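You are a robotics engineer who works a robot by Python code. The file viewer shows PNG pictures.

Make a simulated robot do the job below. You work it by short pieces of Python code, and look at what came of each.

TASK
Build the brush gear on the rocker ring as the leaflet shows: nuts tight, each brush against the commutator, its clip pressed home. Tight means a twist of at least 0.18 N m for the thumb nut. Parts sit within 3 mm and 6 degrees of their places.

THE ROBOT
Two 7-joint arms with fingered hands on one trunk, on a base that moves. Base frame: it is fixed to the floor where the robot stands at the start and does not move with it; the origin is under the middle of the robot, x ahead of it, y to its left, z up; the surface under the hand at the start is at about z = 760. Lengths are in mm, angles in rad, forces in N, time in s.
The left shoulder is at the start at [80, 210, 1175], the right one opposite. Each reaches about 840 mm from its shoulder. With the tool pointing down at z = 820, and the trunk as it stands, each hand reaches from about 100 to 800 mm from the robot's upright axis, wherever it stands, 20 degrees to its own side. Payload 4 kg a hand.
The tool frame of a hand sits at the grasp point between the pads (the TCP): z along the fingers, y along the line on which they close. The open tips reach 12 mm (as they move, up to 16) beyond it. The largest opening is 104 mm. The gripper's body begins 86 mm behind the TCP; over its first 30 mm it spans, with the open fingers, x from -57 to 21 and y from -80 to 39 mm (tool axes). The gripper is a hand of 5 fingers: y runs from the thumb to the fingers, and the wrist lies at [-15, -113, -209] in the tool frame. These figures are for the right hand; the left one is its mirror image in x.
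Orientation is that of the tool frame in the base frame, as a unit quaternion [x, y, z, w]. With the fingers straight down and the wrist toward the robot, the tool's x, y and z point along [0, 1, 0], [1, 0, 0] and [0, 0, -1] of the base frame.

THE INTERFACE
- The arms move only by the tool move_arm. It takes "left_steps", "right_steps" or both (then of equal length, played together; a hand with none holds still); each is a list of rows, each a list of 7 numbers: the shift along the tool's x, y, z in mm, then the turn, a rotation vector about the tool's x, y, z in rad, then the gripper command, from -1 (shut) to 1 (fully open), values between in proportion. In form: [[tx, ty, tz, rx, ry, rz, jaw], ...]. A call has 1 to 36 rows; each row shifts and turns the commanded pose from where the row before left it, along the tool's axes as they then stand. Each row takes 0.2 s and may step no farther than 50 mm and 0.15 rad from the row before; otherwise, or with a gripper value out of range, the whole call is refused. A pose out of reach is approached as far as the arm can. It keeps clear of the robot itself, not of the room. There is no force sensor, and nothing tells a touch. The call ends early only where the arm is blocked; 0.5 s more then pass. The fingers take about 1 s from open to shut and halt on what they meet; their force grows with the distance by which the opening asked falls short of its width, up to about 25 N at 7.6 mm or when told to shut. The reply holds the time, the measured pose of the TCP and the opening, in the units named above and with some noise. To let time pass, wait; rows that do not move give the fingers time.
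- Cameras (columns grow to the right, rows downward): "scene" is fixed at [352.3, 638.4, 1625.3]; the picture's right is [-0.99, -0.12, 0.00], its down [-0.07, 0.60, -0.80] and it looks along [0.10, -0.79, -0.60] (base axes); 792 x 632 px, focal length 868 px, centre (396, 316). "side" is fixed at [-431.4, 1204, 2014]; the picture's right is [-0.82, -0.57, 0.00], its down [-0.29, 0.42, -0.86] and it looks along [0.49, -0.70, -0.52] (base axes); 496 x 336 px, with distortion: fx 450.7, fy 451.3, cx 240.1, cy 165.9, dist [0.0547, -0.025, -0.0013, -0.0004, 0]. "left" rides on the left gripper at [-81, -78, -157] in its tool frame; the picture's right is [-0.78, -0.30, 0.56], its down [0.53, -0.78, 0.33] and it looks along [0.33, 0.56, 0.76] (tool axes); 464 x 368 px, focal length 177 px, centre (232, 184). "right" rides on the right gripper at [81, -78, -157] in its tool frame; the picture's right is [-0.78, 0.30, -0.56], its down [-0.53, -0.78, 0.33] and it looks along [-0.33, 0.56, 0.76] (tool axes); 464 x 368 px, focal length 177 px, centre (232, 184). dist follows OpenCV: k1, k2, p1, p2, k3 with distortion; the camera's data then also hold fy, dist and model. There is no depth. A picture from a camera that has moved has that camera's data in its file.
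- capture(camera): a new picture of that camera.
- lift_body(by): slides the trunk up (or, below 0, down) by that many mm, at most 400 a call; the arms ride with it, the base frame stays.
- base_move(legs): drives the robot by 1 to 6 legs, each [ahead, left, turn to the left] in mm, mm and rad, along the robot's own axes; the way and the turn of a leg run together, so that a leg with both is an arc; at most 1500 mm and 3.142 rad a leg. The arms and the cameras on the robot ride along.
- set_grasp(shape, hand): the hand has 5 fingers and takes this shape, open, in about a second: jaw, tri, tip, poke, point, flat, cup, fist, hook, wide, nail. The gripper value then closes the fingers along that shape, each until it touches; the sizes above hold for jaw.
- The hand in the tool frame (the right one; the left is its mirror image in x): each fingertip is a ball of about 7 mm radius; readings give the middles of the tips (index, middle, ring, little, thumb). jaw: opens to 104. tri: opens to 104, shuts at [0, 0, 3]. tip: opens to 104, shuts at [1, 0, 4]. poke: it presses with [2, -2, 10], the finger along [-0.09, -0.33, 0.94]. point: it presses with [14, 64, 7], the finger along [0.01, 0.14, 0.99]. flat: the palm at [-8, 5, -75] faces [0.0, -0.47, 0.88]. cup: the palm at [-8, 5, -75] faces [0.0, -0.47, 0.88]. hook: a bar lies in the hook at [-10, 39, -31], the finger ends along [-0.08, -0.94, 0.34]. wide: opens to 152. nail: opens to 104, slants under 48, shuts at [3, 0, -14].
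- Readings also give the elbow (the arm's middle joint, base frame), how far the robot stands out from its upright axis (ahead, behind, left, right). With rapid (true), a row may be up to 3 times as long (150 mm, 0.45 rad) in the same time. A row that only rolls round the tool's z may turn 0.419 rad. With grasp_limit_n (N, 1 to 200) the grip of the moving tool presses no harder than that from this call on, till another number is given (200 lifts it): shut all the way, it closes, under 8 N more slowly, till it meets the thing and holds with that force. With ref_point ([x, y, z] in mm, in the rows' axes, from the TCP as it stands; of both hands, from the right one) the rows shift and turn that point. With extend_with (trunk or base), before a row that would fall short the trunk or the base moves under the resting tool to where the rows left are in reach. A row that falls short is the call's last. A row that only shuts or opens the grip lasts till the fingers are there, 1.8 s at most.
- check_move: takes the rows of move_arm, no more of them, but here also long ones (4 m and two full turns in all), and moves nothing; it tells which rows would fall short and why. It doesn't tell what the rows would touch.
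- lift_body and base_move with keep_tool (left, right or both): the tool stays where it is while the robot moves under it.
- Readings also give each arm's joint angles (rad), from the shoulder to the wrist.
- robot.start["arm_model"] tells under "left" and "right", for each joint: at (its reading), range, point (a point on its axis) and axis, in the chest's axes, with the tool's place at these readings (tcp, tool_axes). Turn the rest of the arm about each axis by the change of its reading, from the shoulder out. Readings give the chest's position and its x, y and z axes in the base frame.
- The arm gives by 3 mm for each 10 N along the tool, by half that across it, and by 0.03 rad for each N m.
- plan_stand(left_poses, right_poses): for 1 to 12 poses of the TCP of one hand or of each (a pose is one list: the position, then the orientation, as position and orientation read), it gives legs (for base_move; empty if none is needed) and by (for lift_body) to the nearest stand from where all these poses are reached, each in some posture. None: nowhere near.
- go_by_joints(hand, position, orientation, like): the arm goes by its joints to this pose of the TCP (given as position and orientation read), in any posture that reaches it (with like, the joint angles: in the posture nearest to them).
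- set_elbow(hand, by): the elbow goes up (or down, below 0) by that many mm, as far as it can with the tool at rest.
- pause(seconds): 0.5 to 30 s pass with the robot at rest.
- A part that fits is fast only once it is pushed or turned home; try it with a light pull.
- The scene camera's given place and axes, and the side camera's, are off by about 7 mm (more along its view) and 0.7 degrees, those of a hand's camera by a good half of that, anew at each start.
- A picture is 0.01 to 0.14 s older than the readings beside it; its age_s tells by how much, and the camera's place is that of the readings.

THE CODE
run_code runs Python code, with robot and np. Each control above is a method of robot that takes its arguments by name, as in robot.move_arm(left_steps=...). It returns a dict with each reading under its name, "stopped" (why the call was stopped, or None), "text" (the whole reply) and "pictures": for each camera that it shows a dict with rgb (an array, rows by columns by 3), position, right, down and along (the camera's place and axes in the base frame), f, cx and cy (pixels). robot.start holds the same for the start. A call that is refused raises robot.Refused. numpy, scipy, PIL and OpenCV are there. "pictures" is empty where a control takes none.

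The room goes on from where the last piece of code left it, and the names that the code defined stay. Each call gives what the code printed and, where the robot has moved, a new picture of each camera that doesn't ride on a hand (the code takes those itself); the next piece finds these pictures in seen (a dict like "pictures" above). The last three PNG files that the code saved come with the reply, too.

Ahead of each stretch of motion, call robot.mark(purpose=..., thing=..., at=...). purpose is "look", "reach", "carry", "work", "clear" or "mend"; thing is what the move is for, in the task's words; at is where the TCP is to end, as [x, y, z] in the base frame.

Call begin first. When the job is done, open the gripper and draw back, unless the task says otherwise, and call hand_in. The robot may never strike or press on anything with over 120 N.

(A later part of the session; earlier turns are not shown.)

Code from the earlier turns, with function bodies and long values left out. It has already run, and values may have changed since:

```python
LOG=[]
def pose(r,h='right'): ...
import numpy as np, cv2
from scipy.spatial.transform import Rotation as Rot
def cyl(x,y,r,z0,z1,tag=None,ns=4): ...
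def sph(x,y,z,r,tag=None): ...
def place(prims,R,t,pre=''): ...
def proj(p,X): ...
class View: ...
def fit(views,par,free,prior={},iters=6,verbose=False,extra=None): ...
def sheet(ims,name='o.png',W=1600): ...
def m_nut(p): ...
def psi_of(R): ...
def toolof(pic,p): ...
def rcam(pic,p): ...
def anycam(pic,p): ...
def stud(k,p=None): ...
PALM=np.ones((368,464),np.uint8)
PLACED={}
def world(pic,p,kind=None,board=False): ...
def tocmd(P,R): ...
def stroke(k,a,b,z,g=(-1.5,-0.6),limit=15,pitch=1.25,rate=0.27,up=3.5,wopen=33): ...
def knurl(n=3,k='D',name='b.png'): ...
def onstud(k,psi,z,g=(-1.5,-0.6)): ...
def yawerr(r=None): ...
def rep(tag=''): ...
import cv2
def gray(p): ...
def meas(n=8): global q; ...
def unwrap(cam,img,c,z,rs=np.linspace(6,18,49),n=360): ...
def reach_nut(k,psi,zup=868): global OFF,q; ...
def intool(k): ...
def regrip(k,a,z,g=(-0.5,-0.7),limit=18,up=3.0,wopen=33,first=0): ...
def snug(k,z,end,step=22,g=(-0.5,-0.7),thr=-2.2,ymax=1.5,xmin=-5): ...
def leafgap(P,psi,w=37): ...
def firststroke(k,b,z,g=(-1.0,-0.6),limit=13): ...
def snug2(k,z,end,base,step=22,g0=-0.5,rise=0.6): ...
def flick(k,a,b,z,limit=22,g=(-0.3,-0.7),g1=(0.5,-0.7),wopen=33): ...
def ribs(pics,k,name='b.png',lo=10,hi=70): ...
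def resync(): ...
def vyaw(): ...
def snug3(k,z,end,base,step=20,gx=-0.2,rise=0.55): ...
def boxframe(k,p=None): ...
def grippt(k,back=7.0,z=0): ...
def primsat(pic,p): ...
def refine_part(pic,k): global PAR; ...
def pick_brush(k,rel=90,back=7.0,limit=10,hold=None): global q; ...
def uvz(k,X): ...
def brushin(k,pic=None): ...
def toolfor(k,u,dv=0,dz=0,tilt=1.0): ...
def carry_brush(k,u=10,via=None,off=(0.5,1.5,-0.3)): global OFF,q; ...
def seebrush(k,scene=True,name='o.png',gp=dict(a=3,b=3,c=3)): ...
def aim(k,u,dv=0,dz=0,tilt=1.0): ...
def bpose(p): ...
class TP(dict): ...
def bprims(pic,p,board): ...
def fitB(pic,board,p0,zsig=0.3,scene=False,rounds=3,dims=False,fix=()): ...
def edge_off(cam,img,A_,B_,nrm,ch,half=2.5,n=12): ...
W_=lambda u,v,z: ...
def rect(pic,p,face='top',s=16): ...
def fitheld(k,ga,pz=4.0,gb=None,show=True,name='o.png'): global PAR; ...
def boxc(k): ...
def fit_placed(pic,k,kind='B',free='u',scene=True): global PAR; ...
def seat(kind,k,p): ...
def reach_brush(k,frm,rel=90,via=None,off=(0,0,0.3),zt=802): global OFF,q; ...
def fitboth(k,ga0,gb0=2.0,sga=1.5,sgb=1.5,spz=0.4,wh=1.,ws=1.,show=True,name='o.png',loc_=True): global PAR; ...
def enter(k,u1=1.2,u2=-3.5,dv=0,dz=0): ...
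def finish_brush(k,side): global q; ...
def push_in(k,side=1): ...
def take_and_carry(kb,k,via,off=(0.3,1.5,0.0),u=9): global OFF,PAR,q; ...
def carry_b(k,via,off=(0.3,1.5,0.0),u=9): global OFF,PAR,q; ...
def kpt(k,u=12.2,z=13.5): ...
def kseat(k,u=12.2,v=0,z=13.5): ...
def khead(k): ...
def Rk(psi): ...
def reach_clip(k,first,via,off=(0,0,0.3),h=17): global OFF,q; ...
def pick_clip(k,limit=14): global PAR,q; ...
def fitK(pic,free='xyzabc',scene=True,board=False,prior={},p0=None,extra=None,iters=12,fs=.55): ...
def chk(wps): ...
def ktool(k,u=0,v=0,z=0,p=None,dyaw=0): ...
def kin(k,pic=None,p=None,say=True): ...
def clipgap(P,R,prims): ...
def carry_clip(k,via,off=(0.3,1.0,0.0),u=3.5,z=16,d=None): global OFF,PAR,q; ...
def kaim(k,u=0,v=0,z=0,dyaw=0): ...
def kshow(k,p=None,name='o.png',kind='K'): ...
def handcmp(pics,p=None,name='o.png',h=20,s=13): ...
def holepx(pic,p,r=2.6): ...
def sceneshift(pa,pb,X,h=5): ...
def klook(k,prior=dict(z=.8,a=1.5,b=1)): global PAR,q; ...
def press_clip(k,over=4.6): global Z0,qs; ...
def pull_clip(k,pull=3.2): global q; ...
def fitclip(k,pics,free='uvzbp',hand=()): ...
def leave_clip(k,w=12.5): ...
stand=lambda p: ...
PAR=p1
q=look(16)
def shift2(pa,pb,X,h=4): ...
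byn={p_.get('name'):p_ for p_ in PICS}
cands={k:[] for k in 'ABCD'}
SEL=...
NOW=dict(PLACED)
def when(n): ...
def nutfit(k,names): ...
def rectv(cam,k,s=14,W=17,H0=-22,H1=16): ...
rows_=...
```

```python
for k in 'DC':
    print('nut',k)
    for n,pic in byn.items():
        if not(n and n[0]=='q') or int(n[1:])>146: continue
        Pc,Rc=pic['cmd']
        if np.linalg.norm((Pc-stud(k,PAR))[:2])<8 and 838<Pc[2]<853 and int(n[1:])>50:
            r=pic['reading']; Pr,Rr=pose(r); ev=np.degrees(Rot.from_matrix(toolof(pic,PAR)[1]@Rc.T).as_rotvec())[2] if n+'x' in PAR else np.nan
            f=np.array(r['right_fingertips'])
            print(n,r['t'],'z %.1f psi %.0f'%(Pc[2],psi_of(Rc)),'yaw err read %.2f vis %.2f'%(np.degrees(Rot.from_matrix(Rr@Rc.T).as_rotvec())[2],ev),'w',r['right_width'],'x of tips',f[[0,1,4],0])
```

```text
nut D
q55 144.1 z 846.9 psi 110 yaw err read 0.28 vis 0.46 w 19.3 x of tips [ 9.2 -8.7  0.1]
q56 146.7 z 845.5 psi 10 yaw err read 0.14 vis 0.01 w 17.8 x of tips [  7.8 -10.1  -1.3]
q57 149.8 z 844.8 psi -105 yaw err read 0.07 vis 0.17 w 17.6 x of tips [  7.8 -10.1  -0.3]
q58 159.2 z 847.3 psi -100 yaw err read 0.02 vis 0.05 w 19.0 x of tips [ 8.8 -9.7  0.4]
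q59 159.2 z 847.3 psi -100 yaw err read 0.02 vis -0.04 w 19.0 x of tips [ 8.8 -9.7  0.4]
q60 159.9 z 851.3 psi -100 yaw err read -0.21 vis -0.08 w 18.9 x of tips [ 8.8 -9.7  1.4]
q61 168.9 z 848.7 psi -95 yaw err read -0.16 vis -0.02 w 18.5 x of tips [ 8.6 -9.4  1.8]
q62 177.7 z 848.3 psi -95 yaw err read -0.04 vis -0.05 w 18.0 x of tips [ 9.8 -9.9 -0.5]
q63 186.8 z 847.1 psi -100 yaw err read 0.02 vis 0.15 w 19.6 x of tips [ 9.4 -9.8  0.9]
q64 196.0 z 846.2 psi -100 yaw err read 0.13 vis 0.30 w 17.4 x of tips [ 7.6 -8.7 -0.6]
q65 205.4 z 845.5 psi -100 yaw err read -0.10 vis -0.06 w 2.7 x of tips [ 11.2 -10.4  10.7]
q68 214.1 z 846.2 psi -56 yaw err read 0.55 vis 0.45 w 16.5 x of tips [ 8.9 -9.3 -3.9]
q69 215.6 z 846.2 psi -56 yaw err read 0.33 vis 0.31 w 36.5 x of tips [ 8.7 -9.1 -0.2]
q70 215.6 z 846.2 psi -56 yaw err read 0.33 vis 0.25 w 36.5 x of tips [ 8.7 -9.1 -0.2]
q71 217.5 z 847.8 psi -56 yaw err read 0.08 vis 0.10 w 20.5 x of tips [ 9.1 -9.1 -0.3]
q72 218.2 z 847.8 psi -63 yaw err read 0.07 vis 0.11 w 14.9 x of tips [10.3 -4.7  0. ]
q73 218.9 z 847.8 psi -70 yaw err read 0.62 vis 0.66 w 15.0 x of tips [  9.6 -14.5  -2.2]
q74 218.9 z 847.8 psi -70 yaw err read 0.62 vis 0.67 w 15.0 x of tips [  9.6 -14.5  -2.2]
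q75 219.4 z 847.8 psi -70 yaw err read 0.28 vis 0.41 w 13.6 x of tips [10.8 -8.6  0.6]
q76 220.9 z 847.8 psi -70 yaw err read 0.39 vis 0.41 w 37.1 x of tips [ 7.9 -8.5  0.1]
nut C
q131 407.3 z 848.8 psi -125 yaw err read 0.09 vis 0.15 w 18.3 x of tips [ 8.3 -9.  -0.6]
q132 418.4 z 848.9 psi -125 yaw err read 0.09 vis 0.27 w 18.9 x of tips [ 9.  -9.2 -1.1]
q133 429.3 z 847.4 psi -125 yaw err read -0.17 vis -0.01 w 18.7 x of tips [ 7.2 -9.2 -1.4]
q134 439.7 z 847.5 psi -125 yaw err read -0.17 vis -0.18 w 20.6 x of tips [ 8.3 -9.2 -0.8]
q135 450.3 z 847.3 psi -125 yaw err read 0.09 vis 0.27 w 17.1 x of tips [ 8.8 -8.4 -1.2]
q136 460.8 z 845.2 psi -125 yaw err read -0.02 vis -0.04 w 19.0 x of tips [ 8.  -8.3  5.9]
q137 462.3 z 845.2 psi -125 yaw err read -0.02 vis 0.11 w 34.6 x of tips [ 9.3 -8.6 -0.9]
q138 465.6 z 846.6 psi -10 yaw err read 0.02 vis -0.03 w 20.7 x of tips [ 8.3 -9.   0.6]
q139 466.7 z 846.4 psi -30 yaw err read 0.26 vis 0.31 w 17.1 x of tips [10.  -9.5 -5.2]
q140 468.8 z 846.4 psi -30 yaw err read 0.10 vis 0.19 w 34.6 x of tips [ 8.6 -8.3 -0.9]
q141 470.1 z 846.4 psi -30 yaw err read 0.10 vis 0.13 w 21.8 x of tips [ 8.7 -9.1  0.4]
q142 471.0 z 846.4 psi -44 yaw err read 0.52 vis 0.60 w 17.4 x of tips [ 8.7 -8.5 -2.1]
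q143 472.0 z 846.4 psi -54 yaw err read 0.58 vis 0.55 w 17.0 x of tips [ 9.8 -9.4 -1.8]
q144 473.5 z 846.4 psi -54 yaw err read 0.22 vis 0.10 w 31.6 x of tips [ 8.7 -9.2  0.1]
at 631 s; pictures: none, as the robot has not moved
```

```python
for k in 'AB':
    print('nut',k)
    for n,pic in byn.items():
        if not(n and n[0]=='q') or int(n[1:])>146: continue
        Pc,Rc=pic['cmd']
        if np.linalg.norm((Pc-stud(k,PAR))[:2])<8 and 838<Pc[2]<853 and int(n[1:])>50:
            r=pic['reading']; Pr,Rr=pose(r); ev=np.degrees(Rot.from_matrix(toolof(pic,PAR)[1]@Rc.T).as_rotvec())[2] if n+'x' in PAR else np.nan
            f=np.array(r['right_fingertips'])
            print(n,r['t'],'z %.1f psi %.0f'%(Pc[2],psi_of(Rc)),'yaw err read %.2f vis %.2f'%(np.degrees(Rot.from_matrix(Rr@Rc.T).as_rotvec())[2],ev),'w',r['right_width'],'x of tips',f[[0,1,4],0])
```

```text
nut A
q81 237.3 z 851.6 psi -120 yaw err read -0.02 vis -0.02 w 19.6 x of tips [ 8.5 -8.8  1.6]
q82 245.5 z 849.6 psi -120 yaw err read 0.20 vis 0.19 w 18.9 x of tips [ 8.  -8.8 -0.4]
q83 253.8 z 848.9 psi -120 yaw err read 0.20 vis 0.16 w 17.9 x of tips [ 7.3 -8.3  1.4]
q84 262.0 z 848.7 psi -120 yaw err read 0.57 vis 0.56 w 17.5 x of tips [ 9.2 -9.6  1.4]
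q85 270.2 z 847.7 psi -120 yaw err read 0.45 vis 0.43 w 17.6 x of tips [ 7.6 -8.4  0.3]
q86 284.5 z 847.3 psi -110 yaw err read 0.66 vis 0.61 w 19.4 x of tips [ 9.1 -7.5  0. ]
q87 284.5 z 847.3 psi -110 yaw err read 0.66 vis 0.67 w 19.4 x of tips [ 9.1 -7.5  0. ]
q88 291.8 z 848.7 psi 66 yaw err read 0.10 vis 0.23 w 15.7 x of tips [ 9.6 -8.  -0.2]
q89 292.8 z 848.7 psi 44 yaw err read 0.46 vis 0.75 w 15.8 x of tips [ 8.6 -8.6 -0.2]
q90 293.9 z 848.7 psi 22 yaw err read 0.43 vis 0.58 w 16.1 x of tips [ 8.6 -8.6 -0.2]
q91 294.8 z 848.7 psi 0 yaw err read 0.65 vis 0.51 w 15.6 x of tips [ 8.6 -8.6  0.1]
q92 295.8 z 848.7 psi -22 yaw err read 0.81 vis 0.78 w 15.4 x of tips [ 8.9 -8.3  0.1]
q93 296.9 z 848.7 psi -44 yaw err read 0.92 vis 0.87 w 14.7 x of tips [ 8.9 -8.3 -1.4]
q94 297.8 z 848.7 psi -55 yaw err read 1.00 vis 0.88 w 15.2 x of tips [10.1 -8.1  1.9]
q95 298.7 z 848.7 psi -70 yaw err read 1.09 vis 1.23 w 15.2 x of tips [ 9.5 -6.9 -0.2]
q96 299.5 z 848.7 psi -85 yaw err read 1.19 vis 1.28 w 15.1 x of tips [ 9.5 -7.9 -0.6]
q97 300.3 z 848.7 psi -100 yaw err read 0.82 vis 0.76 w 13.4 x of tips [ 9.2 -9.4 11. ]
nut B
q104 318.5 z 851.5 psi 130 yaw err read -0.12 vis -0.00 w 32.9 x of tips [  9.  -10.    0.2]
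q105 324.0 z 849.4 psi -125 yaw err read -0.02 vis 0.09 w 19.1 x of tips [ 8.5 -9.   0.3]
q106 333.4 z 849.0 psi -125 yaw err read 0.20 vis 0.24 w 18.5 x of tips [ 8.3 -9.  -0.7]
q107 342.8 z 848.2 psi -125 yaw err read 0.09 vis 0.11 w 19.5 x of tips [ 8.2 -9.5 -0.6]
q108 352.0 z 847.5 psi -125 yaw err read 0.20 vis 0.11 w 18.2 x of tips [ 8.6 -9.3 -0.8]
q109 361.5 z 847.2 psi -125 yaw err read 0.20 vis 0.19 w 18.0 x of tips [ 7.6 -9.7 -0.9]
q110 368.0 z 849.0 psi 80 yaw err read -0.21 vis -0.21 w 19.7 x of tips [  9.3 -10.    0.9]
q111 369.1 z 848.9 psi 58 yaw err read -0.05 vis 0.26 w 19.0 x of tips [  9.3 -10.    0.9]
q112 370.2 z 848.9 psi 36 yaw err read -0.00 vis 0.09 w 19.0 x of tips [ 9.2 -8.2 -1.1]
q113 371.2 z 848.9 psi 14 yaw err read 0.22 vis 0.39 w 19.3 x of tips [ 8.1 -8.3 -1.1]
q114 372.1 z 848.9 psi -8 yaw err read 0.13 vis 0.22 w 19.3 x of tips [ 8.1 -7.4 -1.1]
q115 373.1 z 848.9 psi -30 yaw err read 0.41 vis 0.39 w 19.3 x of tips [ 8.1 -7.2 -0.7]
q116 373.9 z 848.9 psi -44 yaw err read 0.31 vis 0.33 w 19.2 x of tips [ 8.2 -7.2 -0.7]
q117 375.0 z 848.9 psi -66 yaw err read 0.13 vis 0.29 w 19.3 x of tips [ 8.2 -7.2  0.6]
q118 375.9 z 848.9 psi -88 yaw err read 0.52 vis 0.56 w 19.7 x of tips [ 8.1 -9.4 -2.3]
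q119 376.6 z 848.9 psi -102 yaw err read 0.52 vis 0.47 w 18.8 x of tips [ 8.1 -8.4 -0.7]
q120 377.4 z 848.9 psi -116 yaw err read 0.82 vis 0.69 w 18.8 x of tips [ 8.1 -8.4 -0.5]
q121 378.3 z 848.8 psi -127 yaw err read 0.42 vis 0.49 w 18.4 x of tips [ 8.1 -8.4  5.3]
q122 379.8 z 848.8 psi -127 yaw err read 0.38 vis 0.34 w 32.7 x of tips [ 8.4 -9.1  0.1]
q123 384.0 z 848.8 psi -127 yaw err read 0.53 vis 0.53 w 32.1 x of tips [ 9.4 -9.1  0.1]
q124 385.1 z 848.8 psi -127 yaw err read 0.53 vis 0.50 w 17.6 x of tips [ 8.4 -9.   0.3]
q125 386.0 z 848.8 psi -139 yaw err read 0.74 vis 0.75 w 15.5 x of tips [ 9.1 -8.9 -0.3]
q126 387.5 z 848.8 psi -139 yaw err read 0.33 vis 0.20 w 33.8 x of tips [ 9.7 -7.6 -0.5]
at 631 s; pictures: none, as the robot has not moved
```

```python
for r in LOG:
    if 196<r['t']<223 or 450<r['t']<475: print(r['t'],pose(r)[0],'psi %.1f'%psi_of(pose(r)[1]),r['right_width'],np.array(r['right_fingertips'])[[0,1,4]].tolist())
def rim(pic,k):
    cam=rcam(pic,PAR); s=stud(k,PAR); U=unwrap(cam,cam['rgb'],s,845.0,rs=np.linspace(8,17,37),n=720)
    a=(255*np.clip(U/200,0,1)**.6).astype(np.uint8); a=cv2.resize(a,(1440,111),interpolation=cv2.INTER_CUBIC); cv2.putText(a,k+' '+pic['name'],(4,16),0,.55,(255,255,0),1)
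    for x in range(0,1440,120): a[-6:,x]=(255,255,0)
    return a
sheet([rim(byn[n],'D') for n in ('q65','q69','q71','q76','q140','q143','q210')]+[rim(byn[n],'C') for n in ('q137','q140','q144','q199')])
```

```text
205.4 [ 696.7 -472.   847.8] psi -100.1 2.7 [[11.2, 5.7, 4.3], [-10.4, 10.0, 4.3], [10.7, 2.0, -2.3]]
206.8 [ 692.1 -468.8  862.9] psi -99.8 0.2 [[11.3, 2.0, 2.9], [-6.9, 2.8, 2.0], [3.0, 5.1, -1.7]]
208.0 [ 692.6 -467.2  862.2] psi -99.8 34.0 [[9.3, 24.3, 4.2], [-8.9, 24.1, 3.5], [0.6, -24.8, 2.8]]
210.7 [ 688.7 -463.8  844.1] psi -39.9 34.3 [[9.3, 24.3, 4.2], [-8.9, 24.1, 3.5], [0.6, -24.8, 2.8]]
212.4 [ 688.6 -463.7  843.8] psi -39.9 18.9 [[9.1, 14.4, 3.8], [-9.2, 15.1, 4.7], [-0.4, -18.8, 3.0]]
213.3 [ 689.  -463.3  843.7] psi -47.3 18.0 [[9.5, 13.5, 4.6], [-9.2, 15.1, 4.7], [-2.7, -19.0, 3.1]]
214.1 [ 691.4 -464.   843.6] psi -55.4 16.5 [[8.9, 12.2, 4.0], [-9.3, 14.8, 4.0], [-3.9, -19.4, 3.3]]
215.6 [ 690.7 -463.6  844. ] psi -55.7 36.5 [[8.7, 24.7, 3.5], [-9.1, 25.6, 4.3], [-0.2, -26.7, 2.8]]
216.2 [ 690.2 -463.5  844.8] psi -55.7 36.8 [[7.8, 26.0, 4.3], [-9.1, 25.6, 4.3], [-0.2, -26.7, 2.8]]
217.5 [ 690.2 -464.7  846.1] psi -55.9 20.5 [[9.1, 14.1, 4.3], [-9.1, 13.9, 3.9], [-0.3, -21.4, 2.8]]
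218.2 [ 689.7 -466.   846.1] psi -62.9 14.9 [[10.3, 12.1, 3.2], [-4.7, 14.2, 4.0], [0.0, -20.8, 2.9]]
218.9 [ 691.2 -465.   845.3] psi -69.4 15.0 [[9.6, 12.5, 3.9], [-14.5, 11.6, 2.7], [-2.2, -19.1, 2.6]]
219.4 [ 688.  -465.8  846.1] psi -69.7 13.6 [[10.8, 14.0, 3.5], [-8.6, 11.7, 3.6], [0.6, -19.8, 3.2]]
220.9 [ 689.  -464.7  845. ] psi -69.6 37.1 [[7.9, 23.7, 4.0], [-8.5, 25.9, 4.0], [0.1, -27.2, 3.1]]
450.3 [ 618.7 -525.9  844.3] psi -124.9 17.1 [[8.8, 9.2, 3.5], [-8.4, 17.8, 4.2], [-1.2, -17.9, 3.1]]
460.8 [ 618.4 -530.   844.9] psi -125.0 19.0 [[8.0, 9.0, 2.0], [-8.3, 15.6, 3.0], [5.9, -14.7, 2.4]]
462.3 [ 615.7 -526.5  844.8] psi -125.0 34.6 [[9.3, 23.6, 4.1], [-8.6, 23.4, 3.8], [-0.9, -25.8, 3.4]]
465.6 [ 615.7 -523.8  846.5] psi -10.0 20.7 [[8.3, 15.3, 2.9], [-9.0, 15.1, 4.1], [0.6, -19.9, 3.0]]
466.7 [ 617.1 -521.6  845.5] psi -29.7 17.1 [[10.0, 12.5, 2.7], [-9.5, 13.9, 3.4], [-5.2, -19.0, 2.3]]
468.2 [ 615.5 -523.3  845.4] psi -29.9 34.6 [[8.6, 23.4, 4.4], [-8.3, 23.0, 3.8], [-0.9, -25.5, 3.2]]
468.8 [ 617.4 -521.4  846.5] psi -29.9 34.6 [[8.6, 23.4, 4.4], [-8.3, 23.0, 3.8], [-0.9, -25.5, 3.2]]
470.1 [ 617.6 -521.5  846.6] psi -29.9 21.8 [[8.7, 11.6, 3.6], [-9.1, 16.4, 4.9], [0.4, -22.8, 2.5]]
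471.0 [ 617.3 -519.2  846.4] psi -43.5 17.4 [[8.7, 10.8, 2.7], [-8.5, 15.0, 4.1], [-2.1, -20.4, 2.8]]
472.0 [ 616.2 -521.9  846.4] psi -53.4 17.0 [[9.8, 12.3, 4.3], [-9.4, 14.1, 4.5], [-1.8, -18.7, 2.0]]
473.5 [ 614.7 -524.3  847.2] psi -53.8 31.6 [[8.7, 23.5, 3.9], [-9.2, 22.6, 4.5], [0.1, -24.6, 3.1]]
at 631 s; pictures: o.png
```

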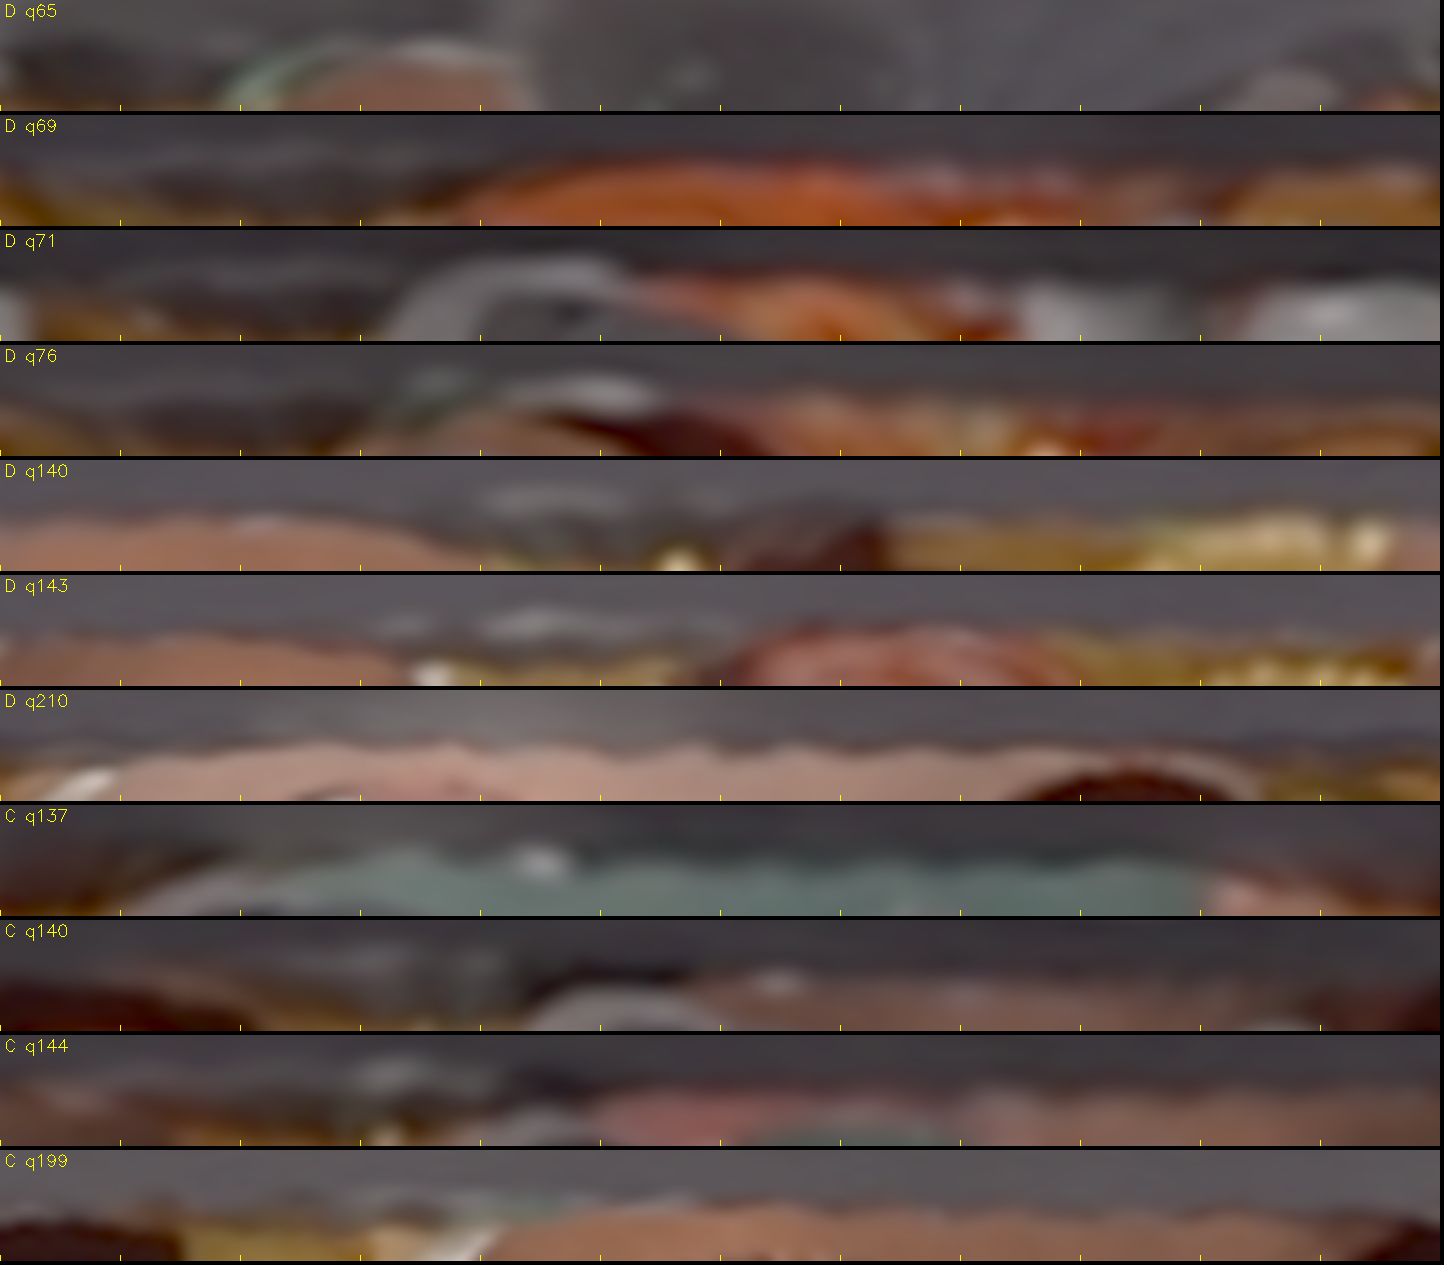

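Request:
hand_in()

```text
Handed in.
```

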